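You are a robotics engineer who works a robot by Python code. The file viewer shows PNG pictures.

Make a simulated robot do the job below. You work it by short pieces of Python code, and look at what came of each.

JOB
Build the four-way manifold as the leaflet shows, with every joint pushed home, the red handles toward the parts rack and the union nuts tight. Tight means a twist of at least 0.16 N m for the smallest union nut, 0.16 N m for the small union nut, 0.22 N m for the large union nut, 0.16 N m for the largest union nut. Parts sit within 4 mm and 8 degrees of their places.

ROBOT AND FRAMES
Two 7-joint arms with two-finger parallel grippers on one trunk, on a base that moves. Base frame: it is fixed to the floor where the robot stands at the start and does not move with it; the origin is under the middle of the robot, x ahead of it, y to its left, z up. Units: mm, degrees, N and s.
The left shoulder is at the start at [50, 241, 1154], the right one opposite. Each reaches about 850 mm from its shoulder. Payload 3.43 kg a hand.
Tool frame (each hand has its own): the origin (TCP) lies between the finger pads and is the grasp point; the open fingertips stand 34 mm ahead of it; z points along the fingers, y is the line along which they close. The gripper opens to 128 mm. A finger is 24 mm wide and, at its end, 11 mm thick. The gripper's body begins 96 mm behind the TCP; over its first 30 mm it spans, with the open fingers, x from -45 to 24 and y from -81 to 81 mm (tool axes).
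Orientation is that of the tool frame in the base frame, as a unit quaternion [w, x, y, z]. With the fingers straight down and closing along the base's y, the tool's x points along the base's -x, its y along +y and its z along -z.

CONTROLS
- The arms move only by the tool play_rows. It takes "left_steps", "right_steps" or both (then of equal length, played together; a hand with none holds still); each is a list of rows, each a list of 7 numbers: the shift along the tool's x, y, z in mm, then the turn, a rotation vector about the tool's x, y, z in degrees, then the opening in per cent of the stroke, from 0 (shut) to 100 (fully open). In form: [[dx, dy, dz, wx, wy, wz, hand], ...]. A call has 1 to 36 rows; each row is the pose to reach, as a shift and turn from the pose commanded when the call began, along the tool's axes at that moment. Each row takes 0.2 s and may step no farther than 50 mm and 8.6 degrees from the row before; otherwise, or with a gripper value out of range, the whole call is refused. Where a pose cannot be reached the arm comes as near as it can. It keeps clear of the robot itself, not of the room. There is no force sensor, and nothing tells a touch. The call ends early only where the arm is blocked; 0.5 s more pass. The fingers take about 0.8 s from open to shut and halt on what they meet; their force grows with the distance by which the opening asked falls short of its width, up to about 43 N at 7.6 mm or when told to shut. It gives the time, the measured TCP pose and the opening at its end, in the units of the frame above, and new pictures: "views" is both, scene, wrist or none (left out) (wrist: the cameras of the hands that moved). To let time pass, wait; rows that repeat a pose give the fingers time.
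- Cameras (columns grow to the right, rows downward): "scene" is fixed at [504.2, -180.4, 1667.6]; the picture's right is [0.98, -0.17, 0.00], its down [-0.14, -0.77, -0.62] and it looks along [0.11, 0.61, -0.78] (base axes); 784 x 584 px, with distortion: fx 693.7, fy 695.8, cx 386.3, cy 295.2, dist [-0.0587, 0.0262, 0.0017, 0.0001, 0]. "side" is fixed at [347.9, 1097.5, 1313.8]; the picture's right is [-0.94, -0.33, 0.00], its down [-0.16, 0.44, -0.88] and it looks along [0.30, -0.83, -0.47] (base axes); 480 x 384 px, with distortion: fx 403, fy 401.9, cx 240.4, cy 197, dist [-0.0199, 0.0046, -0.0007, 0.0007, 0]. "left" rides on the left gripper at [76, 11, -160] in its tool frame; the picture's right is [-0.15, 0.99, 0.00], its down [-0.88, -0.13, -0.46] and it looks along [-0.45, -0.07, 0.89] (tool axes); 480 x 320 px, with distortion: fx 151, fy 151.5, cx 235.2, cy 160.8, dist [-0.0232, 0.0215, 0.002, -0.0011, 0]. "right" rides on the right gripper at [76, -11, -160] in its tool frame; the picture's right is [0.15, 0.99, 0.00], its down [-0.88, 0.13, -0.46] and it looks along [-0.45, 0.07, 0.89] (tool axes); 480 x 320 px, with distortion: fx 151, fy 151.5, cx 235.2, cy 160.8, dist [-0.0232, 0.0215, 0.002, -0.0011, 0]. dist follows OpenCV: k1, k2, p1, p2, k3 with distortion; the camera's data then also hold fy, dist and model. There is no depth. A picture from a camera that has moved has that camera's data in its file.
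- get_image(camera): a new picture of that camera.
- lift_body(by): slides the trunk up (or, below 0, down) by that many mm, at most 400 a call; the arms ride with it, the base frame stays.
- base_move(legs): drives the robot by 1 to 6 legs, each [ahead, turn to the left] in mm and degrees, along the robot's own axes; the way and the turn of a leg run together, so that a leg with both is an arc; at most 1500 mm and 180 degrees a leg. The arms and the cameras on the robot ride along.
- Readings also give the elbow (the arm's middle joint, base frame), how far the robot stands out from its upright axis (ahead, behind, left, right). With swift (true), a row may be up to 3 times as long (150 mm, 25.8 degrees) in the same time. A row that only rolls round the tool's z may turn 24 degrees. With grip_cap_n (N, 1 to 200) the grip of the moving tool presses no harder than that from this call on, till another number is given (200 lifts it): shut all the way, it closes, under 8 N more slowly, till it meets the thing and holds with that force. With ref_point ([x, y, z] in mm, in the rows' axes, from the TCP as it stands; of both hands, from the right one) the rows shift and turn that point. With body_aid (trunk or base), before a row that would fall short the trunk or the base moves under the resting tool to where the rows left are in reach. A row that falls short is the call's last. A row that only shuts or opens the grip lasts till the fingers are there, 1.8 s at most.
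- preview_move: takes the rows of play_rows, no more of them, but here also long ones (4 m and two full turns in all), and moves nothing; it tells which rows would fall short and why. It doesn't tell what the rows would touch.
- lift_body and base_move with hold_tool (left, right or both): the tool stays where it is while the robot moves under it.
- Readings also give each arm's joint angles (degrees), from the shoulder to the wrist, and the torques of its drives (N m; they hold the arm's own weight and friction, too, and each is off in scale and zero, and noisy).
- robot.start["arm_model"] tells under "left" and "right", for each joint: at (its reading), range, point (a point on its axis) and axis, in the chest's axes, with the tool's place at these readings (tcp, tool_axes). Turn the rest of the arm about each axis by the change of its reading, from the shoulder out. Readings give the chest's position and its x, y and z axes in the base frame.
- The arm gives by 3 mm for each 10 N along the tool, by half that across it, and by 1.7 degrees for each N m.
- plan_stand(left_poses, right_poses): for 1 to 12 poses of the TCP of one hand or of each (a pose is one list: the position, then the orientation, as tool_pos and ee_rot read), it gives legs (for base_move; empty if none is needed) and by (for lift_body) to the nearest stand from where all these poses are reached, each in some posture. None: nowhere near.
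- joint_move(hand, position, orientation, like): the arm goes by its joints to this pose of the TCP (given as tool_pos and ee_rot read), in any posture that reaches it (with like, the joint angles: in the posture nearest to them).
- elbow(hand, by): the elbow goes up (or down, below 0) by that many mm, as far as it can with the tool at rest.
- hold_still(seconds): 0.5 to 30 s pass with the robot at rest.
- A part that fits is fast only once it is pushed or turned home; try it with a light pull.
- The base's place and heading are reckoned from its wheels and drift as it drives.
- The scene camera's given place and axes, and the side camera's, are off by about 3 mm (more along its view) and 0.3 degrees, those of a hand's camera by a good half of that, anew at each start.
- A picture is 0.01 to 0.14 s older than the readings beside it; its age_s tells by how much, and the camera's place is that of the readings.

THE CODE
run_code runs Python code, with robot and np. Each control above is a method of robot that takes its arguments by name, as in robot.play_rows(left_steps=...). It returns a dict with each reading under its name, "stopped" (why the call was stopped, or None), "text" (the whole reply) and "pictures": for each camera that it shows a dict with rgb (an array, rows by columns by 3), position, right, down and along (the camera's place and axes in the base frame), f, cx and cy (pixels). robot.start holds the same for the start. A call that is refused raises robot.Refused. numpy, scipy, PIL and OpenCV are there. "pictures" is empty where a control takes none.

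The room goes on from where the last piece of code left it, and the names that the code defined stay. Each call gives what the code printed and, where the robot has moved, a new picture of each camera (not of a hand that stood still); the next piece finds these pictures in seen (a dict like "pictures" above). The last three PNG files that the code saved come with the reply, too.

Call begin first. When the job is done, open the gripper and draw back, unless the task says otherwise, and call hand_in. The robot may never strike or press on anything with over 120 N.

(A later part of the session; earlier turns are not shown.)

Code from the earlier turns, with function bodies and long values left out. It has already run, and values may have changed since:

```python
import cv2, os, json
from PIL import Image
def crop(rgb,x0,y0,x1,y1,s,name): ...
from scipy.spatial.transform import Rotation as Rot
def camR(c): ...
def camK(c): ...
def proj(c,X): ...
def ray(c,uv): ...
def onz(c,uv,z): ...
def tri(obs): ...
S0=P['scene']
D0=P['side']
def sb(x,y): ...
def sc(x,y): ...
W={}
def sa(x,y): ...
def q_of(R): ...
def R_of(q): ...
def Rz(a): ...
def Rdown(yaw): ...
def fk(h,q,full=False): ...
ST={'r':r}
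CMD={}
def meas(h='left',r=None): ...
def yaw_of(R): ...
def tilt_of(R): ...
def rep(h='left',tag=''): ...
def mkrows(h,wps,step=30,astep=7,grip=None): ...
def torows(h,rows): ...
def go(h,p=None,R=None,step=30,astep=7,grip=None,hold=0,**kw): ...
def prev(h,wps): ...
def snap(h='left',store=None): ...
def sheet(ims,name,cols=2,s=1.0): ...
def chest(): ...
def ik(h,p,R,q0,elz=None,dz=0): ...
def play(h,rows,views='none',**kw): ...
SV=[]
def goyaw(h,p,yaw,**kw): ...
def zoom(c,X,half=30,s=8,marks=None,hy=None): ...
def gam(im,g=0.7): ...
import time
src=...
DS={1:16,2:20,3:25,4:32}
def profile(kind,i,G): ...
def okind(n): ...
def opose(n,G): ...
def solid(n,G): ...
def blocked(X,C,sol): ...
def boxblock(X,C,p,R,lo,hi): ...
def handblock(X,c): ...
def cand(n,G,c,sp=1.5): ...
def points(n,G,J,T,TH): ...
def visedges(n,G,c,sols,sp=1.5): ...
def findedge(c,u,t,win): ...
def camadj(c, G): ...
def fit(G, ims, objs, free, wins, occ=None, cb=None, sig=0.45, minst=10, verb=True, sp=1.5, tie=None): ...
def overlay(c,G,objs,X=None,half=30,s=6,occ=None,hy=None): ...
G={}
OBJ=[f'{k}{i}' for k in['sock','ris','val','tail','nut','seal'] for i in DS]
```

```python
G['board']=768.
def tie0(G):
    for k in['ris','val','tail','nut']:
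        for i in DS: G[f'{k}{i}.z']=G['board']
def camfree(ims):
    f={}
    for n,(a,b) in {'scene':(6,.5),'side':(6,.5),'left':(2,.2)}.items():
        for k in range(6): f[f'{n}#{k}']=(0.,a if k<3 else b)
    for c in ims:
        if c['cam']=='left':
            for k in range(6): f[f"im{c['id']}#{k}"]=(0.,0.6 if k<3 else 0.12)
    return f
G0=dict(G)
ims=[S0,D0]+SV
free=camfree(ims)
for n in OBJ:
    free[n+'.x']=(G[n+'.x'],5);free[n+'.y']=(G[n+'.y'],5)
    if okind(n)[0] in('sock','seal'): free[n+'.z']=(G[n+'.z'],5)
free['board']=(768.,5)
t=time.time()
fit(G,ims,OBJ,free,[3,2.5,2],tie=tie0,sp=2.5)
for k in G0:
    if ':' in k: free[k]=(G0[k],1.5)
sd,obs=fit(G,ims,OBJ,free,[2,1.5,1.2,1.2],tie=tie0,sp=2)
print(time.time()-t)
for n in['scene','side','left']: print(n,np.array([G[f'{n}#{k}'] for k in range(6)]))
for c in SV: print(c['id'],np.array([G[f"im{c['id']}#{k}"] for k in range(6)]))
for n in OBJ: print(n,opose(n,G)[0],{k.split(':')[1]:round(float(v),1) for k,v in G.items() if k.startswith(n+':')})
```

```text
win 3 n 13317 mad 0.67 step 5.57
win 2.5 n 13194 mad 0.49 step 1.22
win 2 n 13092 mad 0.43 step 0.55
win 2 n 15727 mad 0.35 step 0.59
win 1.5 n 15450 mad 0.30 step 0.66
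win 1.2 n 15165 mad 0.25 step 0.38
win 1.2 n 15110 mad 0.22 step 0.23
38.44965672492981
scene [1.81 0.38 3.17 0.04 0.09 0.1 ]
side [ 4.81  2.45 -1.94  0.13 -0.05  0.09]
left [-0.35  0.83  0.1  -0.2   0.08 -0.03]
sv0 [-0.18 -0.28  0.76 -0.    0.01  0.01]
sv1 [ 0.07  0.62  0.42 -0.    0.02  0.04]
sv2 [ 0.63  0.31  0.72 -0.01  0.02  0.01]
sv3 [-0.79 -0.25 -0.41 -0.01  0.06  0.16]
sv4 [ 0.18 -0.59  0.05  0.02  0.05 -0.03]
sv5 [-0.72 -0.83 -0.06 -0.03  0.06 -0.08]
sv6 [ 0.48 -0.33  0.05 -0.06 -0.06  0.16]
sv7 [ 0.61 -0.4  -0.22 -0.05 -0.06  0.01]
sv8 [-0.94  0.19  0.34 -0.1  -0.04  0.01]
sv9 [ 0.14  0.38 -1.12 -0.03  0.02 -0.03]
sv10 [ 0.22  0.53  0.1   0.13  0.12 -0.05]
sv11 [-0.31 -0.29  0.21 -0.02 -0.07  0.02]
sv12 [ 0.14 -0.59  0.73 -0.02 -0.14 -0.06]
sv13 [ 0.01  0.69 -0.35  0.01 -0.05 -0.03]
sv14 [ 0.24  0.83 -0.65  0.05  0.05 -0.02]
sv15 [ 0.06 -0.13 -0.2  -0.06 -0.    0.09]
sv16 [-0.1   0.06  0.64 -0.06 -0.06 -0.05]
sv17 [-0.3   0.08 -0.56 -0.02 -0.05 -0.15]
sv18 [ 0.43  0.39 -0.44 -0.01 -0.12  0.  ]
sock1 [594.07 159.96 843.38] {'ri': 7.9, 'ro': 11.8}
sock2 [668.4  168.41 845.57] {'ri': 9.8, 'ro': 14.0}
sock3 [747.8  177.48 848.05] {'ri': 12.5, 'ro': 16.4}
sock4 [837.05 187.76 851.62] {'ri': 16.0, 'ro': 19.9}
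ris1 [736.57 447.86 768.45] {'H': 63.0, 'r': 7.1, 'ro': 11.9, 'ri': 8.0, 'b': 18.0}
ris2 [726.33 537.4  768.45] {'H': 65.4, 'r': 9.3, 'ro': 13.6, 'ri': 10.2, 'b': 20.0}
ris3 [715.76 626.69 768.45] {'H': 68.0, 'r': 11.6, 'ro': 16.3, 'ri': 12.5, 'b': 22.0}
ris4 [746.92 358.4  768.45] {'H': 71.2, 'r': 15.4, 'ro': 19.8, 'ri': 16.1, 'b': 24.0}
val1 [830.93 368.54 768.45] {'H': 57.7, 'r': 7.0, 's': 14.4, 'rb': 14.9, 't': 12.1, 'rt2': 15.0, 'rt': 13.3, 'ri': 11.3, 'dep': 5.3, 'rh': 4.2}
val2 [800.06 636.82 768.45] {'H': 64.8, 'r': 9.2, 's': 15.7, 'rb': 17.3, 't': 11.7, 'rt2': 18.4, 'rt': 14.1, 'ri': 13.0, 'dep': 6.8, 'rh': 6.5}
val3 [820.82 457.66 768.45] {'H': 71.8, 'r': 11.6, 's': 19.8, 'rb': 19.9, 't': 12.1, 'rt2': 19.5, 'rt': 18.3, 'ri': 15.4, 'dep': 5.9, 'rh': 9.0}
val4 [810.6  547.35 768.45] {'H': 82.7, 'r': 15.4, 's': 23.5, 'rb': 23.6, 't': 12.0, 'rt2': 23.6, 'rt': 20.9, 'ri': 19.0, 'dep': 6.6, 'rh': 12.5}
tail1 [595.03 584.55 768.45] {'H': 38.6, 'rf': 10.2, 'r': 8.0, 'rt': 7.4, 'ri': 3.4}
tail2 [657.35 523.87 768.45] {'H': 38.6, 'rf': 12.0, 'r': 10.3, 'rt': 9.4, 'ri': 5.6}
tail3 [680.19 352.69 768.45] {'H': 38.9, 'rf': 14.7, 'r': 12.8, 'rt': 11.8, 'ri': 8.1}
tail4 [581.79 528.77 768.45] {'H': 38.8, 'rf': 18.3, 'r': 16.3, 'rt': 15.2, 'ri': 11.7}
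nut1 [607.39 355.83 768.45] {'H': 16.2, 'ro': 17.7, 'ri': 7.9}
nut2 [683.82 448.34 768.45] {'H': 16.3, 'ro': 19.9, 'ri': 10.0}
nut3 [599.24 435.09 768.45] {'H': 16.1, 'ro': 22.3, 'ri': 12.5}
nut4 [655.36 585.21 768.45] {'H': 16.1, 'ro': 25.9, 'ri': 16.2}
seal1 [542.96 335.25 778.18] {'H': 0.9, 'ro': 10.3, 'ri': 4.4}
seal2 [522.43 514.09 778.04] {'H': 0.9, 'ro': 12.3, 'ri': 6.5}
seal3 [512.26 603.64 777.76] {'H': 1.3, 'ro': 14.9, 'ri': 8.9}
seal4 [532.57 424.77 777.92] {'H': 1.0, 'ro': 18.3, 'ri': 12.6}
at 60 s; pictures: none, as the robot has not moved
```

```python
sd,obs=fit(G,ims,OBJ,free,[1.2,1.0,1.0],tie=tie0,sp=2)
for n in['scene','side','left']: print(n,np.array([G[f'{n}#{k}'] for k in range(6)]))
for n in OBJ[:4]: print(n,opose(n,G)[0])
print(G['board'])
import pickle; GB=dict(G); pickle.dump(GB,open('GB.pkl','wb'))
sheet([overlay(S0,G,[k],opose(k,G)[0]+[0,0,35],32,6,OBJ) for k in ['val1','val2','val3','val4','ris1','ris2','ris3','ris4']]+[overlay(D0,G,[k],opose(k,G)[0]+[0,0,35],24,8,OBJ) for k in ['val1','val2','val3','val4']],'a.png',4)
goyaw('left',(660,270,900),-83.5,grip=0,hold=3); rep()
cs=snap('scene');cd=snap('side');cl=snap('left'); p,R=meas()
def fingerpts(p,R,g):
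    o=[]
    for sx in(-12,12):
        for sy in(-1,1):
            for y in(0,11):
                for z in(34,24,14,0): o.append(p+R@[sx,sy*(g/2+y),z])
    return np.array(o)
sheet([zoom(camadj(cs,G),p+[0,0,20],50,6,[fingerpts(p,R,0)]),zoom(camadj(cd,G),p+[0,0,20],30,10,[fingerpts(p,R,0)]),zoom(camadj(cl,G),p,50,6,[fingerpts(p,R,0)])],'b.png',3)
```

```text
win 1.2 n 15192 mad 0.22 step 0.29
win 1.0 n 14980 mad 0.21 step 0.23
win 1.0 n 14964 mad 0.21 step 0.28
scene [1.4  0.57 2.97 0.05 0.11 0.08]
side [ 4.53  3.48 -1.99  0.2  -0.04  0.07]
left [-0.36  0.89  0.09 -0.2   0.08 -0.04]
sock1 [594.14 159.81 843.55]
sock2 [668.41 168.31 845.59]
sock3 [747.8  177.41 848.01]
sock4 [837.08 187.73 851.53]
768.5315000112574
 l p [660.8 269.5 899.6] yaw -83.4 tilt [ 0.02 -0.32] cmd-p [-0.8  0.5  0.4] g 0.2 q [79.4, 39.5, -90.7, 115.6, 79.4, -86.7, -7.6] tq [12.49, 0.72, 4.92, 0.82, -0.13, 0.09, -0.01] chz 1201.3
at 63 s; pictures: scene, left, side, a.png, b.png
```

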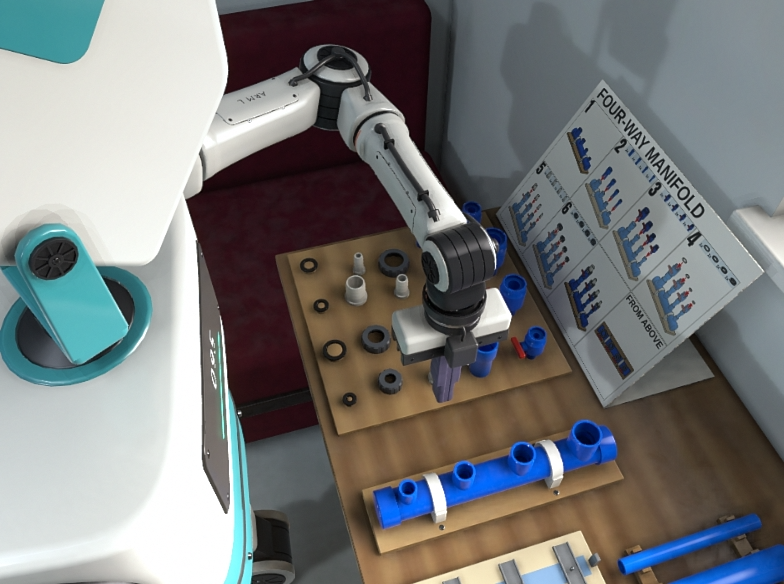

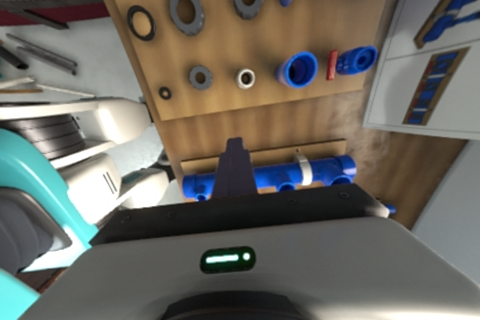

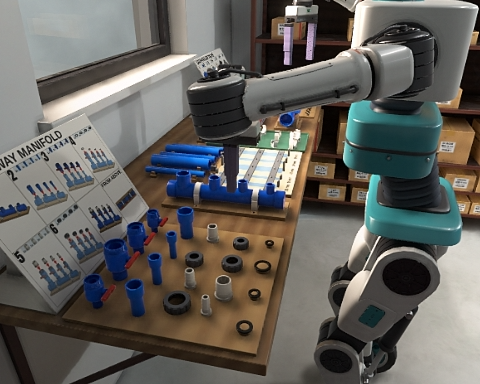

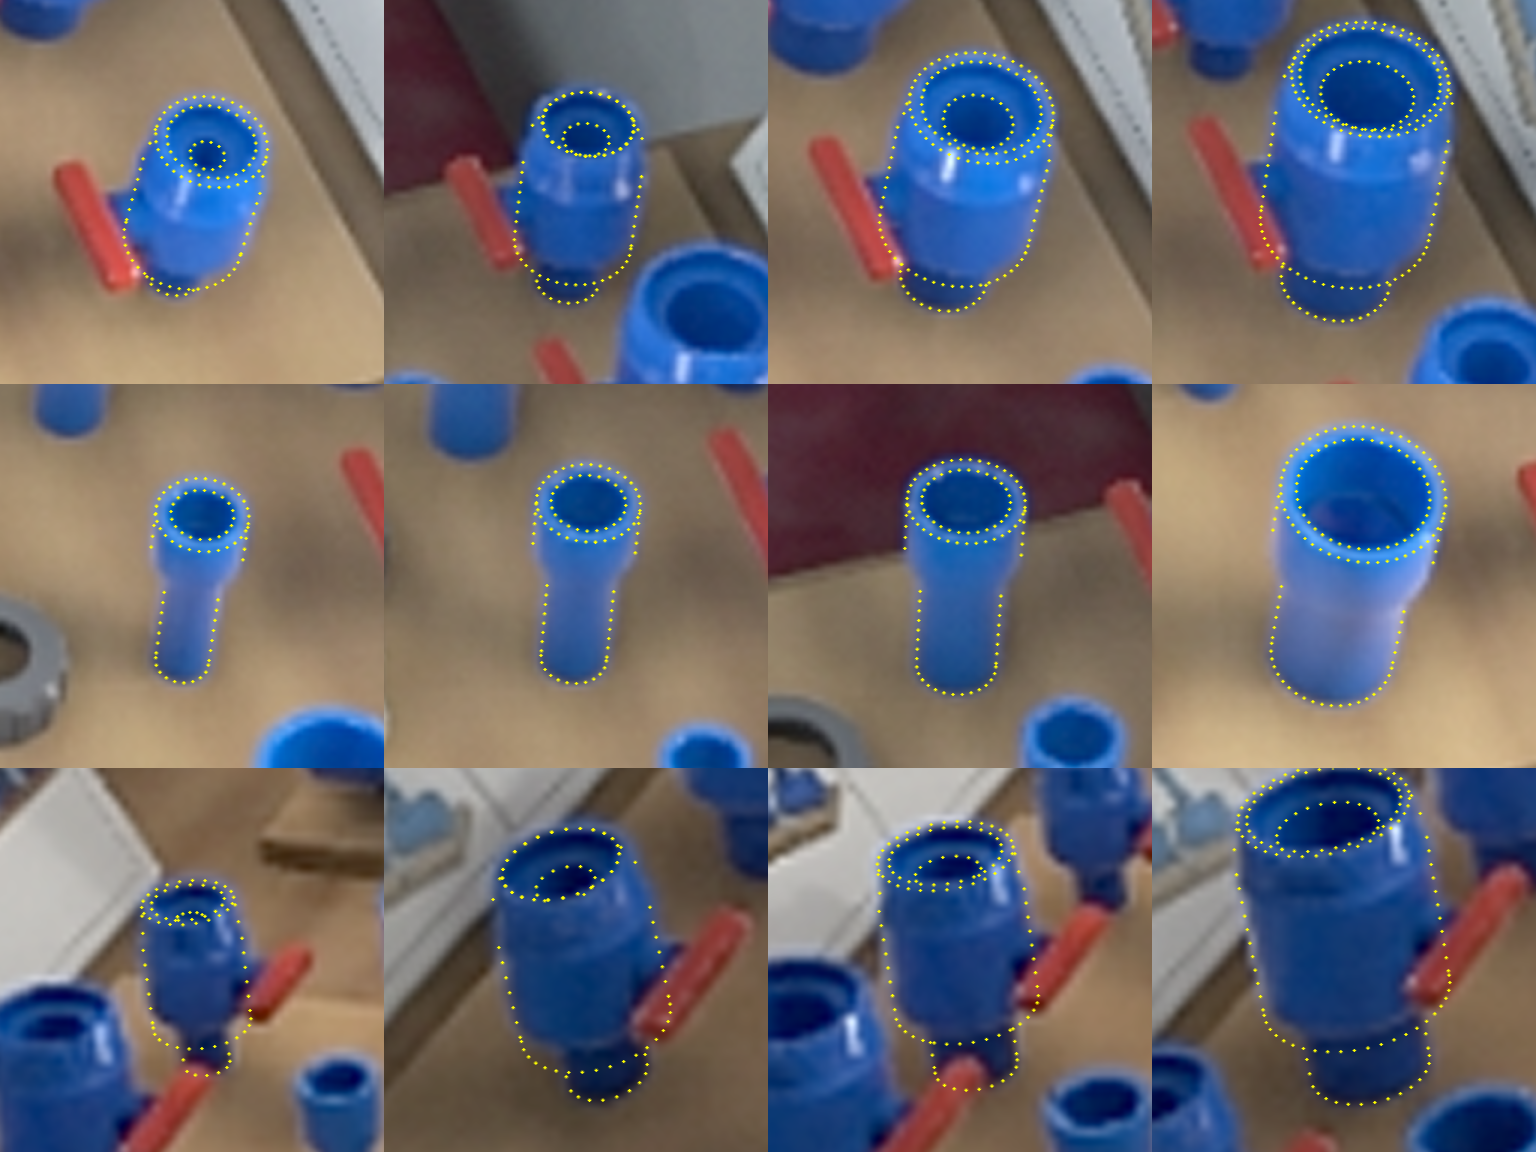

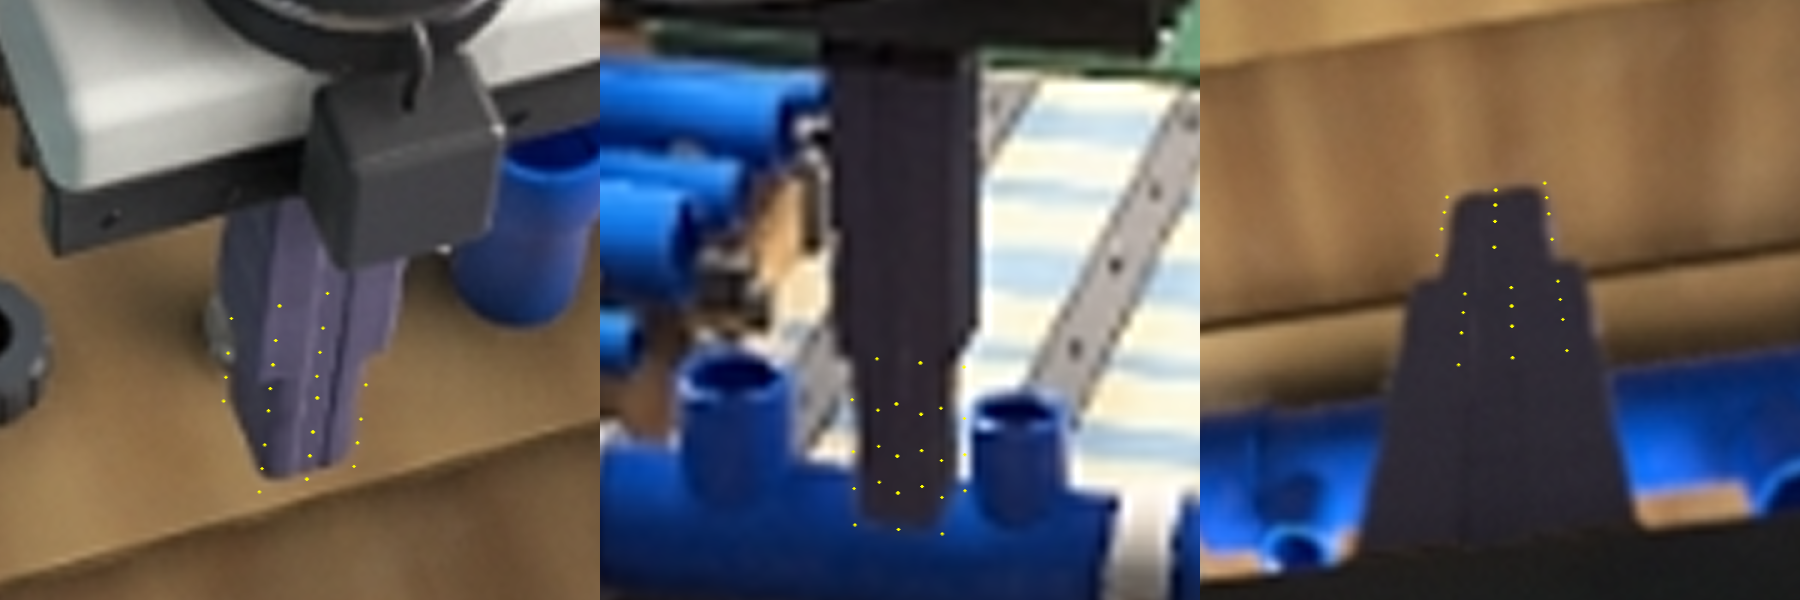

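```python
for n in OBJ[:8]:
    o=[]
    for imsx in([S0],SV[:8],SV[8:]):
        G2=dict(G); 
        try: fit(G2,imsx,[n],{n+'.x':(G[n+'.x'],3),n+'.y':(G[n+'.y'],3)},[1.2,1],occ=OBJ,verb=False,sp=1); o.append(opose(n,G2)[0][:2]-opose(n,G)[0][:2])
        except Exception as e: o.append(None)
    print(n,o)
NIM=[0]; LOG=[]
STATIC=list(OBJ)
def shots(cams=('left','scene','side')):
    o=[]
    for n in cams:
        c=snap(n); NIM[0]+=1; c['id']=f'p{NIM[0]}'
        if n in('scene','side'): c['tp'],c['tR']=meas('left'); c['g']=ST['r']['left_grip_width']
        o.append(c)
    return o
def imfree(c,a=0.55,b=0.07): return {f"im{c['id']}#{k}":(0.,a if k<3 else b) for k in range(6)}
def locate(c=None,objs=None,verb=True,occ=None):
    c=c or shots(['left'])[0]; objs=objs or STATIC
    sd,obs=fit(G,[c],objs,imfree(c),[1.5,1.2,1.0],verb=False,occ=occ or OBJ,sp=2); ca=camadj(c,G)
    if verb: print('  vis p',ca['tp'],'yaw %.2f'%yaw_of(ca['tR']),'tilt',tilt_of(ca['tR']),'corr',ca['tp']-c['tp'],'sd',np.array(list(sd.values()))[:3],'cmd-p',CMD['left'][0]-ca['tp'])
    LOG.append(c); return ca['tp'],ca['tR'],c
def nudge(d,dR=None,hold=1,**kw):
    R=CMD['left'][1] if dR is None else dR@CMD['left'][1]
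    return go('left',CMD['left'][0]+np.array(d,float),R,hold=hold,**kw)
def servo(p,yaw=None,tol=0.35,n=4,objs=None):
    for k in range(n+1):
        a,R,c=locate(objs=objs); e=np.array(p)-a
        if abs(e).max()<tol or k==n: break
        dR=None
        if yaw is not None:
            rv=Rot.from_matrix(Rdown(yaw)@R.T).as_rotvec()
            if np.degrees(np.linalg.norm(rv))>0.25: dR=Rot.from_rotvec(rv*0.7).as_matrix()
        nudge(e,dR)
    return a,R,c
def pct(w): return float(np.clip(w/128*100,0,100))
CMD['left']=(CMD['left'][0]+[0.6,-0.4,0],Rz(0.2)@CMD['left'][1])
AX=6.5
p4=opose('ris4',G)[0]
goyaw('left',[p4[0],p4[1],900],AX,grip=pct(62)); rep()
servo([p4[0],p4[1],890],AX)
```

```text
sock1 [array([-0.14, -0.08]), array([0.  , 0.05]), array([ 0.01, -0.06])]
sock2 [array([-0.02,  0.09]), array([-0.  , -0.03]), array([-0.04, -0.06])]
sock3 [array([-0.1 ,  0.13]), array([-0.03, -0.02]), array([ 0.14, -0.  ])]
sock4 [array([-0.08,  0.02]), array([0.04, 0.02]), array([-0.03, -0.04])]
ris1 [array([-0.03,  0.07]), array([-0.02,  0.07]), array([ 0.02, -0.04])]
ris2 [array([0.02, 0.02]), array([-0.11, -0.01]), array([ 0.03, -0.04])]
ris3 [array([ 0.03, -0.17]), array([-0.1 ,  0.11]), array([ 0.01, -0.02])]
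ris4 [array([ 0.  , -0.03]), array([-0.05, -0.01]), array([0.04, 0.01])]
 l p [747.1 359.8 899.6] yaw 6.7 tilt [0. 0.] cmd-p [-0.18 -1.41  0.4 ] g 62.6 q [77.1, 45.7, -85.0, 98.2, 80.6, -87.1, 58.3] tq [13.6, 1.22, 4.67, 0.18, 0.04, 0.14, -0.1] chz 1202.1 
  vis p [746.93 359.63 899.98] yaw 6.63 tilt [-0.03  0.03] corr [-0.17 -0.17  0.38] sd [0.08 0.09 0.07] cmd-p [-0.01 -1.24  0.02]
  vis p [747.53 357.86 889.78] yaw 6.60 tilt [ 0.01 -0.08] corr [-0.07  0.16  0.28] sd [0.07 0.08 0.07] cmd-p [-0.63 -0.71  0.24]
  vis p [747.35 357.58 889.73] yaw 6.48 tilt [-0.01 -0.08] corr [-0.05  0.18  0.23] sd [0.07 0.08 0.07] cmd-p [-1.06  0.1   0.52]
  vis p [744.83 360.71 890.84] yaw 6.55 tilt [-0.04 -0.04] corr [0.23 1.31 1.24] sd [0.07 0.08 0.07] cmd-p [ 1.02 -2.22 -0.32]
  vis p [747.6  357.16 889.09] yaw 6.44 tilt [-0.02 -0.03] corr [-0.3  -0.14  0.09] sd [0.07 0.08 0.07] cmd-p [ 0.34 -0.99  0.59]
at 68 s; pictures: scene, left, side
```

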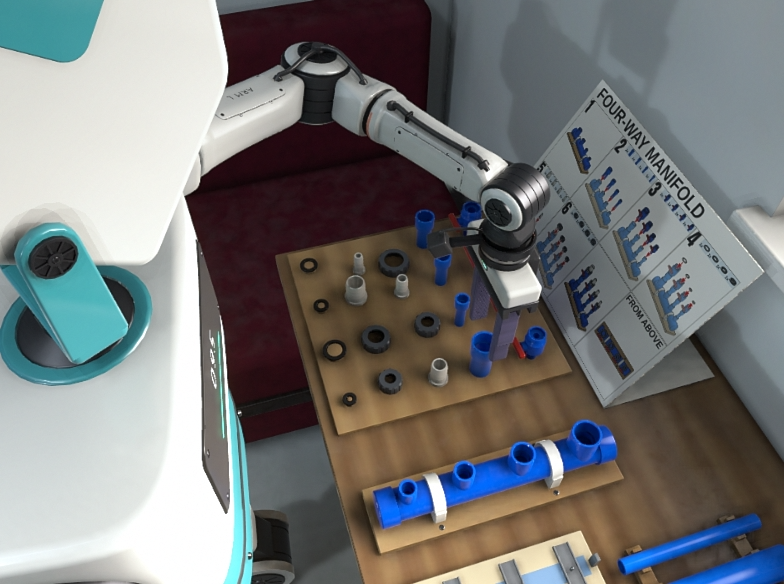

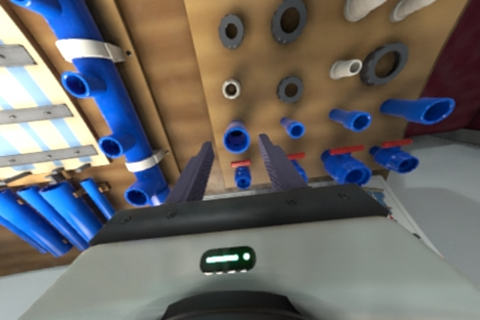

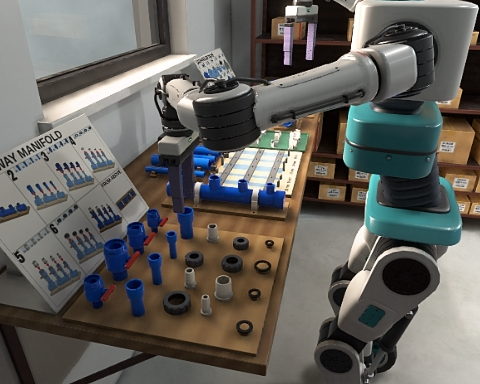

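```python
def tst(d,hold=1,tag=''):
    nudge(d,hold=hold); a,R,c=locate(verb=False); print(tag,np.array(d),'vis',a,'cmd-p',CMD['left'][0]-a,'tilt',tilt_of(R),'chz',ST['r']['chest position'][2],'t',ST['r']['clock'],ST['r']['left_joint angles'])
for k in range(3): tst([0,0,0],3)
for k in range(6): tst([0.5,0,0])
for k in range(6): tst([0,0.5,0])
for k in range(5): tst([0,0,-0.5])
for k in range(2): tst([0,0,0],6)
```

```text
[0 0 0] vis [747.57 357.13 889.21] cmd-p [ 0.37 -0.96  0.47] tilt [-0.01 -0.03] chz 1202.1 t 68.7 [76.2, 45.1, -85.3, 97.5, 79.7, -86.2, 58.2]
 [0 0 0] vis [747.46 357.18 889.14] cmd-p [ 0.48 -1.01  0.53] tilt [-0.01 -0.03] chz 1202.1 t 69.6 [76.1, 45.1, -85.3, 97.5, 79.7, -86.2, 58.2]
 [0 0 0] vis [747.47 357.05 889.17] cmd-p [ 0.47 -0.88  0.51] tilt [-0.01 -0.03] chz 1202.1 t 70.5 [76.1, 45.1, -85.3, 97.5, 79.7, -86.2, 58.2]
 [0.5 0.  0. ] vis [749.31 357.31 889.62] cmd-p [-0.87 -1.14  0.06] tilt [-0.03 -0.04] chz 1202.1 t 71.0 [76.2, 44.9, -85.3, 97.3, 79.8, -86.2, 58.1]
 [0.5 0.  0. ] vis [749.38 357.37 889.7 ] cmd-p [-0.44 -1.2  -0.03] tilt [-0.02 -0.04] chz 1202.1 t 71.5 [76.2, 44.9, -85.3, 97.3, 79.7, -86.2, 58.1]
 [0.5 0.  0. ] vis [749.21 355.11 888.95] cmd-p [0.23 1.06 0.72] tilt [ 0.01 -0.05] chz 1202.1 t 72.0 [76.2, 44.8, -85.3, 97.0, 79.8, -86.2, 58.0]
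 [0.5 0.  0. ] vis [749.35 355.12 889.1 ] cmd-p [0.59 1.05 0.58] tilt [ 0.01 -0.06] chz 1202.1 t 72.5 [76.2, 44.8, -85.3, 97.0, 79.8, -86.2, 58.0]
 [0.5 0.  0. ] vis [749.33 355.04 889.09] cmd-p [1.11 1.13 0.59] tilt [ 0.01 -0.06] chz 1202.1 t 73.0 [76.2, 44.8, -85.3, 97.0, 79.8, -86.2, 58.0]
 [0.5 0.  0. ] vis [751.52 356.14 890.05] cmd-p [-0.58  0.03 -0.37] tilt [-0.02 -0.13] chz 1202.1 t 73.5 [76.2, 44.6, -85.2, 96.7, 79.8, -86.3, 57.9]
 [0.  0.5 0. ] vis [750.67 358.76 890.34] cmd-p [ 0.27 -2.09 -0.66] tilt [-0.02 -0.07] chz 1202.1 t 74.0 [76.2, 44.7, -85.2, 96.7, 79.8, -86.2, 57.7]
 [0.  0.5 0. ] vis [750.68 358.86 890.18] cmd-p [ 0.26 -1.69 -0.5 ] tilt [-0.02 -0.08] chz 1202.1 t 74.5 [76.2, 44.8, -85.2, 96.7, 79.8, -86.2, 57.7]
 [0.  0.5 0. ] vis [750.94 357.34 888.97] cmd-p [-0.    0.33  0.71] tilt [-0.04 -0.03] chz 1202.1 t 75.0 [76.2, 44.6, -85.2, 96.4, 79.8, -86.3, 57.6]
 [0.  0.5 0. ] vis [750.41 358.7  888.86] cmd-p [ 0.53 -0.53  0.82] tilt [-0.08 -0.08] chz 1202.1 t 75.5 [76.2, 44.7, -85.2, 96.4, 79.8, -86.2, 57.4]
 [0.  0.5 0. ] vis [750.43 358.81 888.7 ] cmd-p [ 0.51 -0.14  0.97] tilt [-0.08 -0.07] chz 1202.1 t 76.0 [76.2, 44.7, -85.2, 96.4, 79.8, -86.2, 57.5]
 [0.  0.5 0. ] vis [750.41 358.7  888.71] cmd-p [0.53 0.47 0.96] tilt [-0.07 -0.07] chz 1202.1 t 76.5 [76.2, 44.7, -85.2, 96.4, 79.8, -86.2, 57.5]
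 [ 0.   0.  -0.5] vis [751.35 359.03 887.67] cmd-p [-0.41  0.14  1.51] tilt [-0.05 -0.07] chz 1202.1 t 77.0 [76.1, 44.8, -85.2, 96.3, 79.7, -86.1, 57.3]
 [ 0.   0.  -0.5] vis [751.39 358.35 888.44] cmd-p [-0.45  0.82  0.24] tilt [ 0.06 -0.01] chz 1198.3 t 77.6 [78.4, 45.2, -87.6, 96.8, 81.2, -85.2, 57.7]
 [ 0.   0.  -0.5] vis [751.4  358.38 888.31] cmd-p [-0.46  0.79 -0.13] tilt [-0.04 -0.02] chz 1198.3 t 78.1 [78.4, 45.1, -87.5, 96.8, 81.2, -85.2, 57.7]
 [ 0.   0.  -0.5] vis [749.94 358.8  887.45] cmd-p [1.   0.37 0.22] tilt [-0.01 -0.07] chz 1198.3 t 78.7 [78.2, 45.1, -87.6, 96.7, 81.1, -85.1, 57.6]
 [ 0.   0.  -0.5] vis [749.95 358.88 887.19] cmd-p [ 0.99  0.29 -0.01] tilt [-0.02 -0.07] chz 1198.3 t 79.1 [78.2, 45.1, -87.6, 96.7, 81.1, -85.1, 57.7]
 [0 0 0] vis [749.93 358.97 887.35] cmd-p [ 1.01  0.21 -0.17] tilt [-0.02 -0.07] chz 1198.3 t 80.6 [78.2, 45.1, -87.6, 96.7, 81.1, -85.1, 57.7]
 [0 0 0] vis [749.95 358.83 887.32] cmd-p [ 0.99  0.34 -0.14] tilt [-0.03 -0.07] chz 1198.3 t 82.1 [78.2, 45.1, -87.6, 96.7, 81.1, -85.1, 57.7]
at 82 s; pictures: scene, left, side
```

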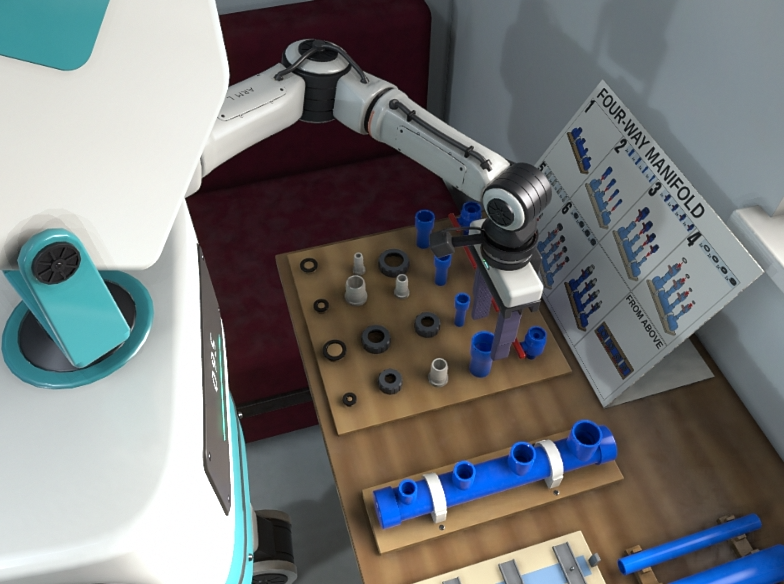

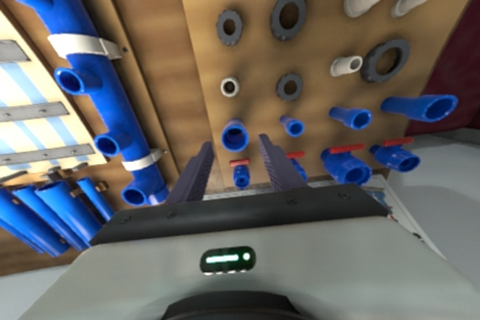

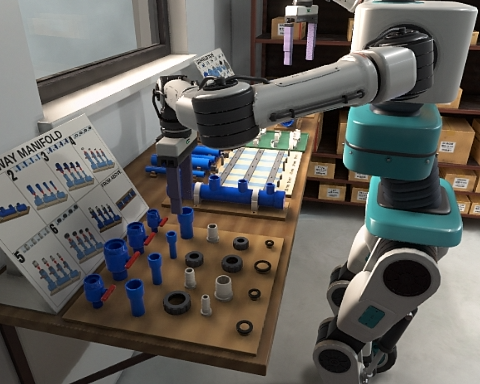

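```python
def servo(p,yaw=None,tol=0.6,n=6,objs=None,tolz=None,verb=False):
    p=np.array(p,float); errs=[]; tv=np.array([tol,tol,tolz or tol*1.5])
    for k in range(n+1):
        a,R,c=locate(objs=objs,verb=verb); e=p-a; errs.append(np.round(e,1))
        if (abs(e)<tv).all() or k==n: break
        nudge(0.5*e+0.3*(p-CMD['left'][0])+np.random.randn(3)*0.1*(k>1))
    print('  servo errs',*errs,'yaw %.2f'%yaw_of(R),'tilt',tilt_of(R))
    return a,R,c
def grip(w,cap=None,n=2):
    kw={} if cap is None else {'grip_cap_n':cap}
    return go('left',grip=pct(w),hold=n-1,**kw)
HELD={}
def setpose(n,p,R):
    G[n+'.x'],G[n+'.y'],G[n+'.z']=[float(v) for v in p]; G[n+'.tx'],G[n+'.ty']=np.degrees(R[:2,2])
def attach(n,tp,tR):
    p,R=opose(n,G); HELD.update(n=n,p=tR.T@(p-tp),ax=tR.T@R[:,2])
    if n in STATIC: STATIC.remove(n)
def predict(tp,tR):
    n=HELD['n']; p=tp+tR@HELD['p']; ax=tR@HELD['ax']
    G[n+'.x'],G[n+'.y'],G[n+'.z']=[float(v) for v in p]; G[n+'.tx'],G[n+'.ty']=[float(v) for v in np.degrees(ax[:2])]
n='ris4'; p=opose(n,G)[0]; top=p[2]+G[n+':H']
go('left',[p[0],p[1],top+4],Rdown(AX),step=15,hold=1)
a,R,c=servo([p[0],p[1],top+4],tol=0.7)
grip(0,cap=200,n=3); rep()
a,R,c=locate(objs=[o for o in STATIC if o!=n]); attach(n,a,R); print(HELD)
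cs=shots(['scene','side'])
sheet([overlay(x,G,[n],p+[0,0,40],h,s,OBJ) for x,h,s in[(c,40,7),(cs[0],40,7),(cs[1],28,10)]],'a.png',3)
```

```text
servo errs [-0.1 -1.6 -1. ] [0.2 1.6 0.4] [ 2.2 -0.7  0.3] [ 0.1  1.1 -0.2] [-2.1 -0.8 -0.4] [-1.  -0.2  0.2] [ 0.6 -0.   1.4] yaw 6.47 tilt [-0.06 -0.04]
 l p [746.2 359.  843.9] yaw 6.5 tilt [0. 0.] cmd-p [ 0.01 -0.67 -0.21] g 37.5 q [73.5, 44.4, -89.0, 95.5, 77.3, -80.8, 57.8] tq [14.24, 1.07, 4.59, 0.69, -0.05, 0.04, -0.04] chz 1198.3 
  vis p [745.77 359.71 844.67] yaw 6.54 tilt [-0.08 -0.09] corr [-0.43  0.71  0.77] sd [0.05 0.07 0.06] cmd-p [ 0.43 -1.38 -0.99]
{'n': 'ris4', 'p': array([-1.1 , -1.33, 76.14]), 'ax': array([ 0., -0., -1.])}
at 88 s; pictures: scene, left, side, a.png
```

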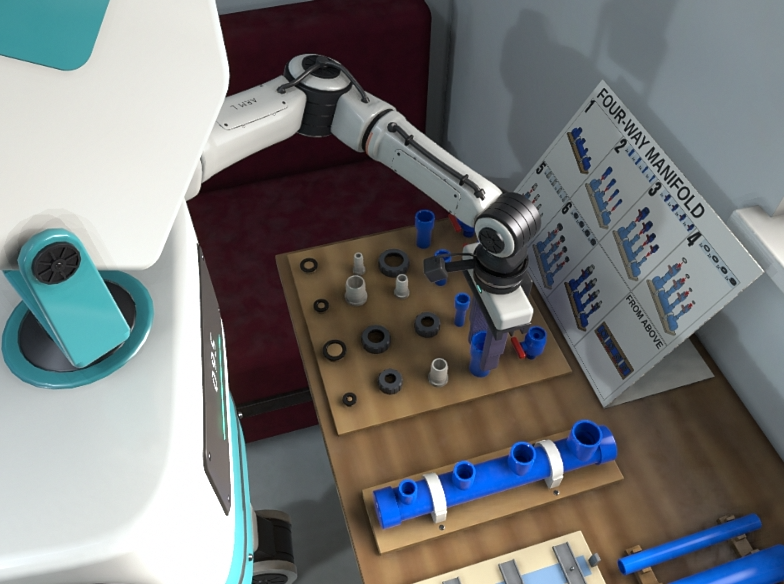

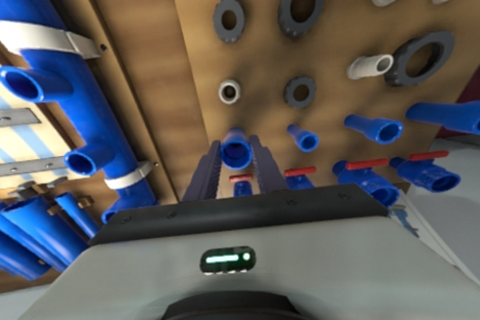

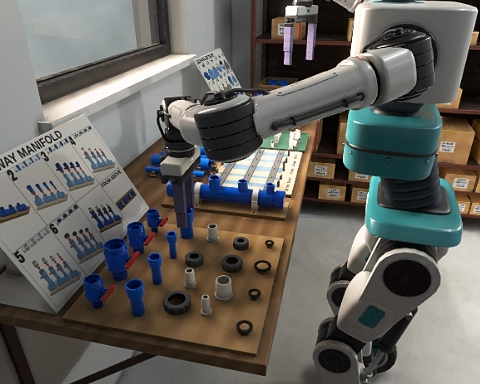

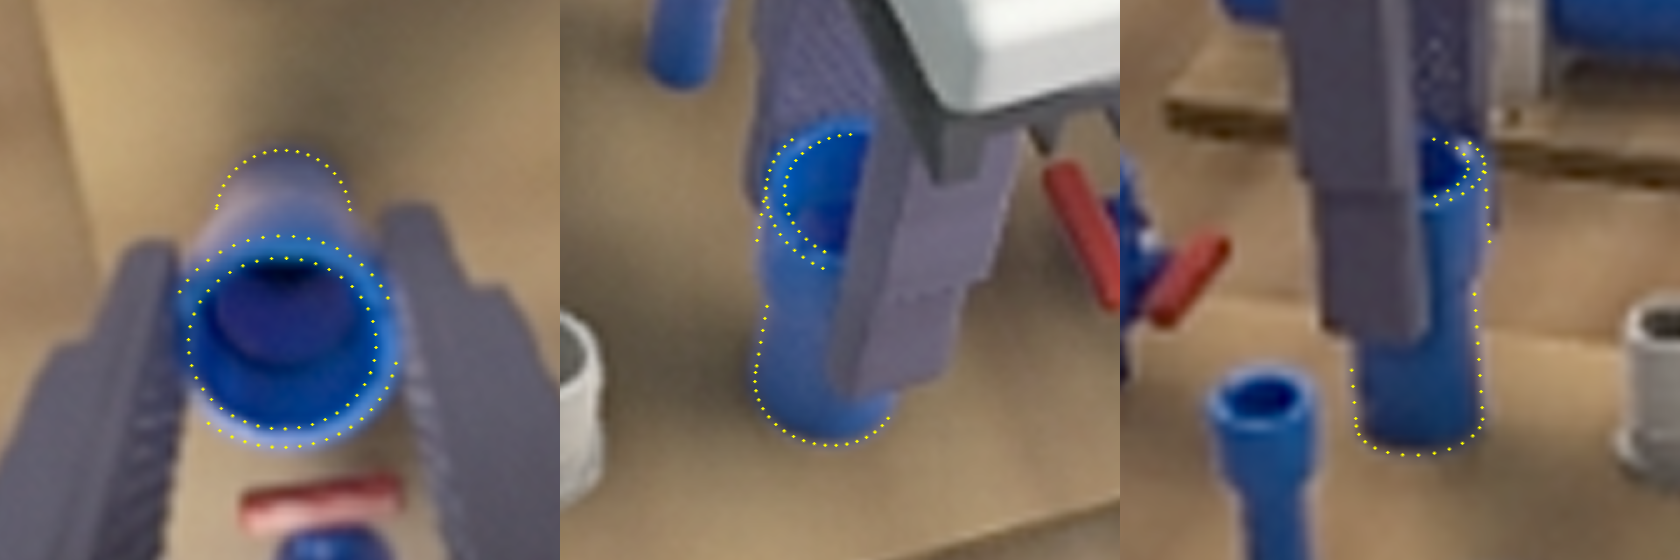

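```python
def fitheld(cs=None,sxy=0.8,sz=0.4,st=0.7,update=True,verb=True,objs=None,wins=(2,1.5,1.2,1.0)):
    cs=cs or shots(); n=HELD['n']; c=cs[0]
    predict(c['tp'],c['tR']); a,R,_=locate(c,objs,verb=False); predict(a,R)
    for x in cs[1:]: x['tp'],x['tR']=a,R
    # the lower end and the tilt are tied by the place of the grip
    L=HELD['p'][2]-HELD.get('gz',20); p0=opose(n,G)[0]; g0=p0+opose(n,G)[1][:,2]*L
    def tie(G):
        G[n+'.x']=G['gx']-np.radians(G[n+'.tx'])*L; G[n+'.y']=G['gy']-np.radians(G[n+'.ty'])*L
    G['gx'],G['gy']=g0[:2]
    fr={'gx':(g0[0],sxy),'gy':(g0[1],sxy),n+'.z':(p0[2],sz),n+'.tx':(G[n+'.tx'],st),n+'.ty':(G[n+'.ty'],st)}
    sd,obs=fit(G,cs,[n],fr,wins,occ=OBJ,verb=False,sp=1.2,tie=tie)
    p,Ro=opose(n,G)
    if update: attach(n,a,R)
    if verb: print('  tool',a,'tilt',tilt_of(R),'yaw %.1f'%yaw_of(R),'| part',p,'tilt',np.degrees(Ro[:2,2]),'shift',p-p0,'inhand',R.T@(p-a),'sd',np.array(list(sd.values())))
    return p,Ro,a,R,cs
def show(cs,objs,X,name='a.png',raw=True):
    hs={'left':(35,8),'scene':(35,8),'side':(20,14),'right':(35,8)}
    ims=[overlay(x,G,objs,X,*hs[x['cam']],occ=OBJ) for x in cs]
    if raw: ims+=[zoom({**camadj(x,G),'rgb':gam(x['rgb'])},X,*hs[x['cam']]) for x in cs]
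    sheet(ims,name,len(cs))
s=opose('sock4',G)[0]
nudge([0,0,20],step=10,hold=0); go('left',CMD['left'][0]*[1,1,0]+[0,0,960],step=30)
go('left',[s[0]-1,s[1],960],step=30); go('left',[s[0]-1,s[1],s[2]+8+76],step=15,hold=1); rep()
p,Ro,a,R,cs=fitheld(sxy=1.5); print('sock',s,'err',s-p)
show(cs,['ris4','sock4'],s+[0,0,20])
```

```text
l p [836.5 187.7 933.9] yaw 6.5 tilt [0. 0.] cmd-p [-0.42  0.03  1.63] g 37.5 q [84.3, 9.3, -85.0, 60.5, 83.2, -90.8, 56.7] tq [18.05, 0.17, 4.36, 0.44, -0.02, 0.05, -0.11] chz 1197.4 
  tool [836.66 187.96 934.45] tilt [-0.01  0.03] yaw 6.5 | part [837.66 188.26 858.73] tilt [0.87 0.28] shift [-0.23  1.46  0.42] inhand [-1.03  0.15 75.72] sd [0.09 0.08 0.18 0.12 0.14]
sock [837.08 187.73 851.53] err [-0.58 -0.53 -7.2 ]
at 92 s; pictures: scene, left, side, a.png
```

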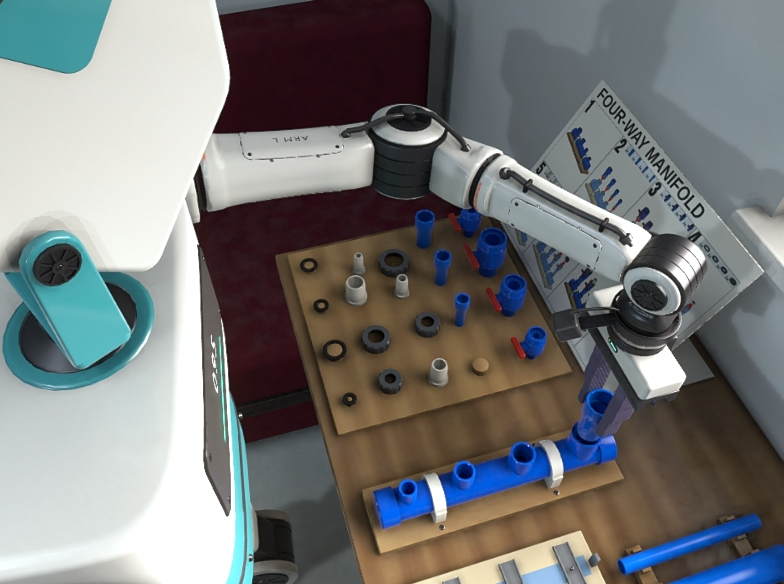

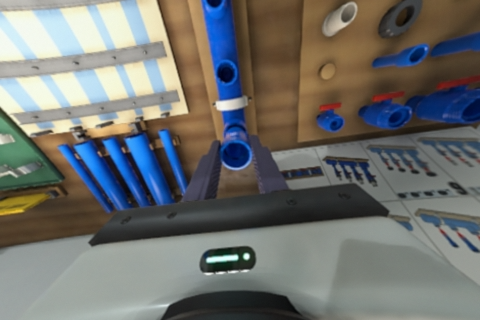

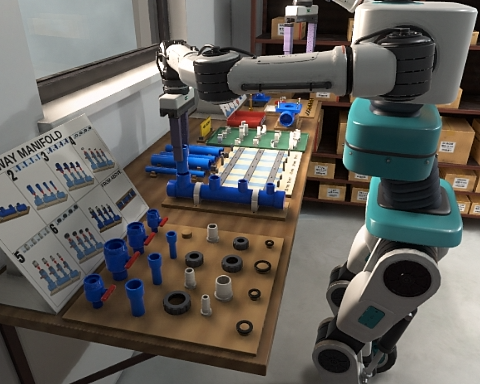

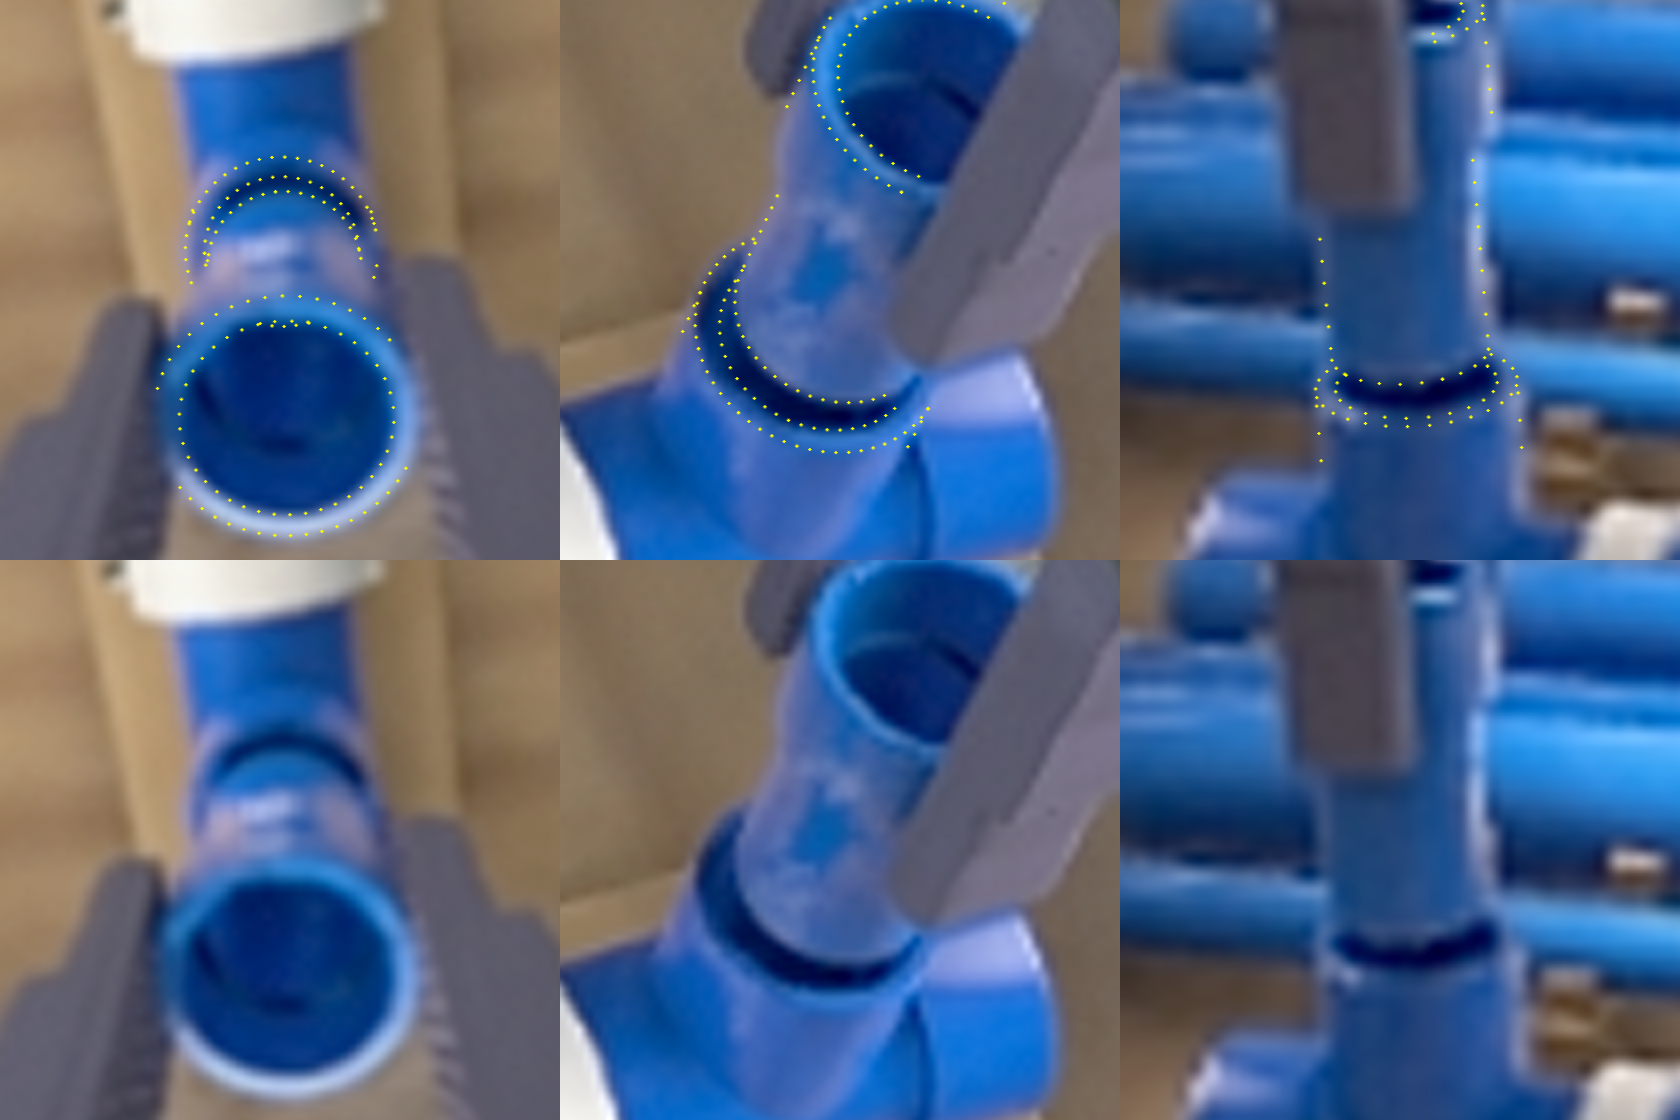

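```python
def jac(h='left'):
    c,C=chest(); p,R,pp,ax=fk(h,ST['r'][h+'_joint angles'],True)
    return np.r_[C@np.cross(ax,(p-pp)/1000).T,C@ax.T]
def tq(h='left'): return np.array(ST['r'][h+'_joint torques'])
def force(t0):
    J=jac()[:3]; return np.linalg.lstsq(J.T,tq()-t0,rcond=None)[0]
def straighten(gain=1.0):
    ax=CMD['left'][1]@HELD['ax']; rv=np.cross(ax,[0,0,1.]); dR=Rot.from_rotvec(rv*gain).as_matrix()
    R=dR@CMD['left'][1]; p=CMD['left'][0]+CMD['left'][1]@HELD['p']-R@HELD['p']; go('left',p,R,hold=0)
def partpos(objs=None):
    c=shots(['left'])[0]; predict(c['tp'],c['tR']); a,R,c=locate(c,objs,verb=False); predict(a,R); return a+R@HELD['p'],a,R
def align(t,tol=0.5,tolz=1.2,n=10,objs=None):
    t=np.array(t,float); errs=[]; offs=[]
    for k in range(n+1):
        p,a,R=partpos(objs); e=t-p; errs.append(np.round(e,1)); offs.append(CMD['left'][0]-p)
        if (np.hypot(*e[:2])<tol and abs(e[2])<tolz) or k==n: break
        want=t+np.mean(offs,0)*0.7+0.3*(-CMD['left'][1]@HELD['p'])
        nudge(0.7*(want-CMD['left'][0])+0.3*e+np.random.randn(3)*[.15,.15,.1]*(k>1))
    print('  align errs',*errs); return e
def down(steps,ref,objs=None,t0=None,maxlag=4,hold=1):
    t0=tq() if t0 is None else t0
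    for d in steps:
        nudge([0,0,-d],step=3,hold=hold); p,a,R=partpos(objs); lag=a-CMD['left'][0]
        print('  part-ref',p-ref,'lag',lag,'read lag',meas()[0]-CMD['left'][0],'F',np.round(force(t0)),'tilt',tilt_of(R),'g',ST['r']['left_grip_width'])
        if lag[2]>maxlag: break
    return p,lag
straighten(0.8)
e=align(s+[0,0,2])
T0=tq()
down([3,3,3,3],s,t0=T0)
```

```text
align errs [-1.4 -0.5 -4.4] [ 0.4  0.  -0.1]
  part-ref [-0.77  0.06  0.16] lag [ 0.4  -0.04 -0.35] read lag [ 0.24 -0.39 -0.84] F [ 0. -1.  1.] tilt [0.64 0.42] g 37.5
  part-ref [-0.9   0.07 -3.45] lag [ 0.29 -0.02 -0.96] read lag [ 1.24  0.21 -1.14] F [ 0. -0.  0.] tilt [0.63 0.42] g 37.5
  part-ref [-2.55  0.17 -5.36] lag [-1.55  0.08  0.13] read lag [-0.16 -0.29 -0.14] F [ 1. -1. -0.] tilt [0.76 0.43] g 37.5
  part-ref [ 0.91  0.9  -8.23] lag [2.08 0.84 0.26] read lag [ 2.54  0.21 -0.14] F [ 0. -1.  1.] tilt [0.64 0.4 ] g 37.5
at 96 s; pictures: scene, left, side
```

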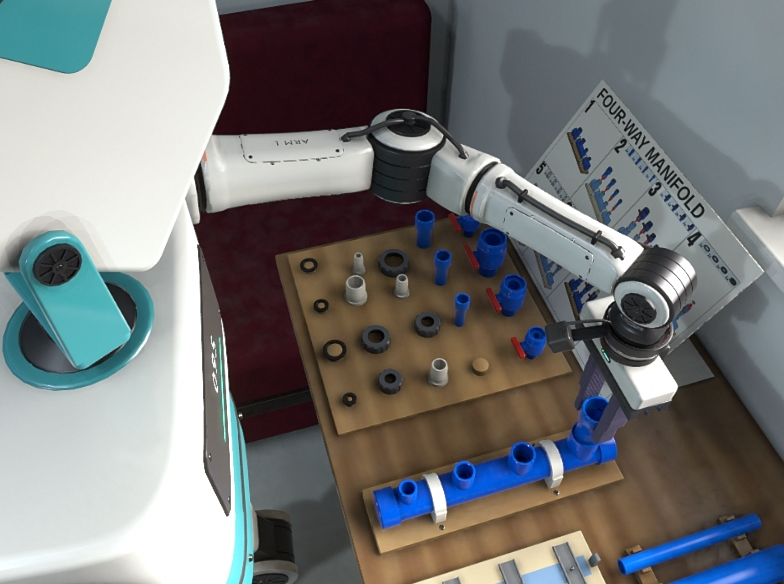

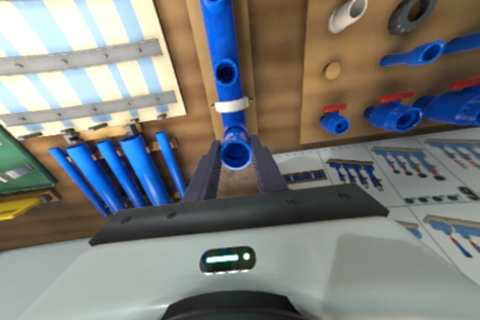

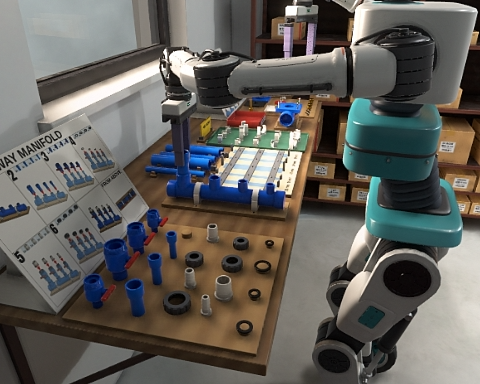

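```python
down([3]*7,s,t0=T0,maxlag=5)
p,Ro,a,R,cs=fitheld(sz=1.5,update=False); print(p-s)
show(cs,['ris4','sock4'],s+[0,0,20])
```

```text
part-ref [ -1.28   0.04 -11.45] lag [-0.07 -0.04  0.04] read lag [ 1.24 -0.49 -0.14] F [ 1. -1. -1.] tilt [0.61 0.41] g 37.5
  part-ref [  0.4    1.33 -15.35] lag [ 1.54  1.3  -0.86] read lag [ 1.54  0.31 -0.54] F [-0. -1.  1.] tilt [0.66 0.38] g 37.5
  part-ref [ -0.14   0.87 -18.04] lag [ 0.99  0.87 -0.55] read lag [ 0.74  0.31 -0.44] F [ 0. -0.  0.] tilt [0.67 0.35] g 37.5
  part-ref [ -0.32   0.31 -20.31] lag [0.76 0.29 0.17] read lag [ 0.44 -0.19 -0.04] F [ 0. -1.  0.] tilt [0.71 0.37] g 37.5
  part-ref [  1.94   1.01 -22.37] lag [3.37 1.14 1.13] read lag [2.54 0.61 1.36] F [-2. -1. -1.] tilt [0.44 0.26] g 37.5
  part-ref [  1.93   0.86 -22.25] lag [3.33 1.13 4.25] read lag [2.54 0.61 4.36] F [-1. -2. -9.] tilt [0.47 0.15] g 37.5
  part-ref [  0.84  -0.67 -21.79] lag [ 2.1  -0.34  7.71] read lag [2.44 0.61 7.36] F [ -3.  -2. -12.] tilt [0.58 0.1 ] g 37.5
  tool [836.13 186.67 905.4 ] tilt [0.58 0.11] yaw 6.5 | part [836.18 187.78 830.25] tilt [ 0.55 -0.09] shift [-1.72  0.71  0.56] inhand [ 0.59  1.05 75.15] sd [0.14 0.12 0.23 0.33 0.41]
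[ -0.9    0.06 -21.28]
at 99 s; pictures: scene, left, side, a.png
```

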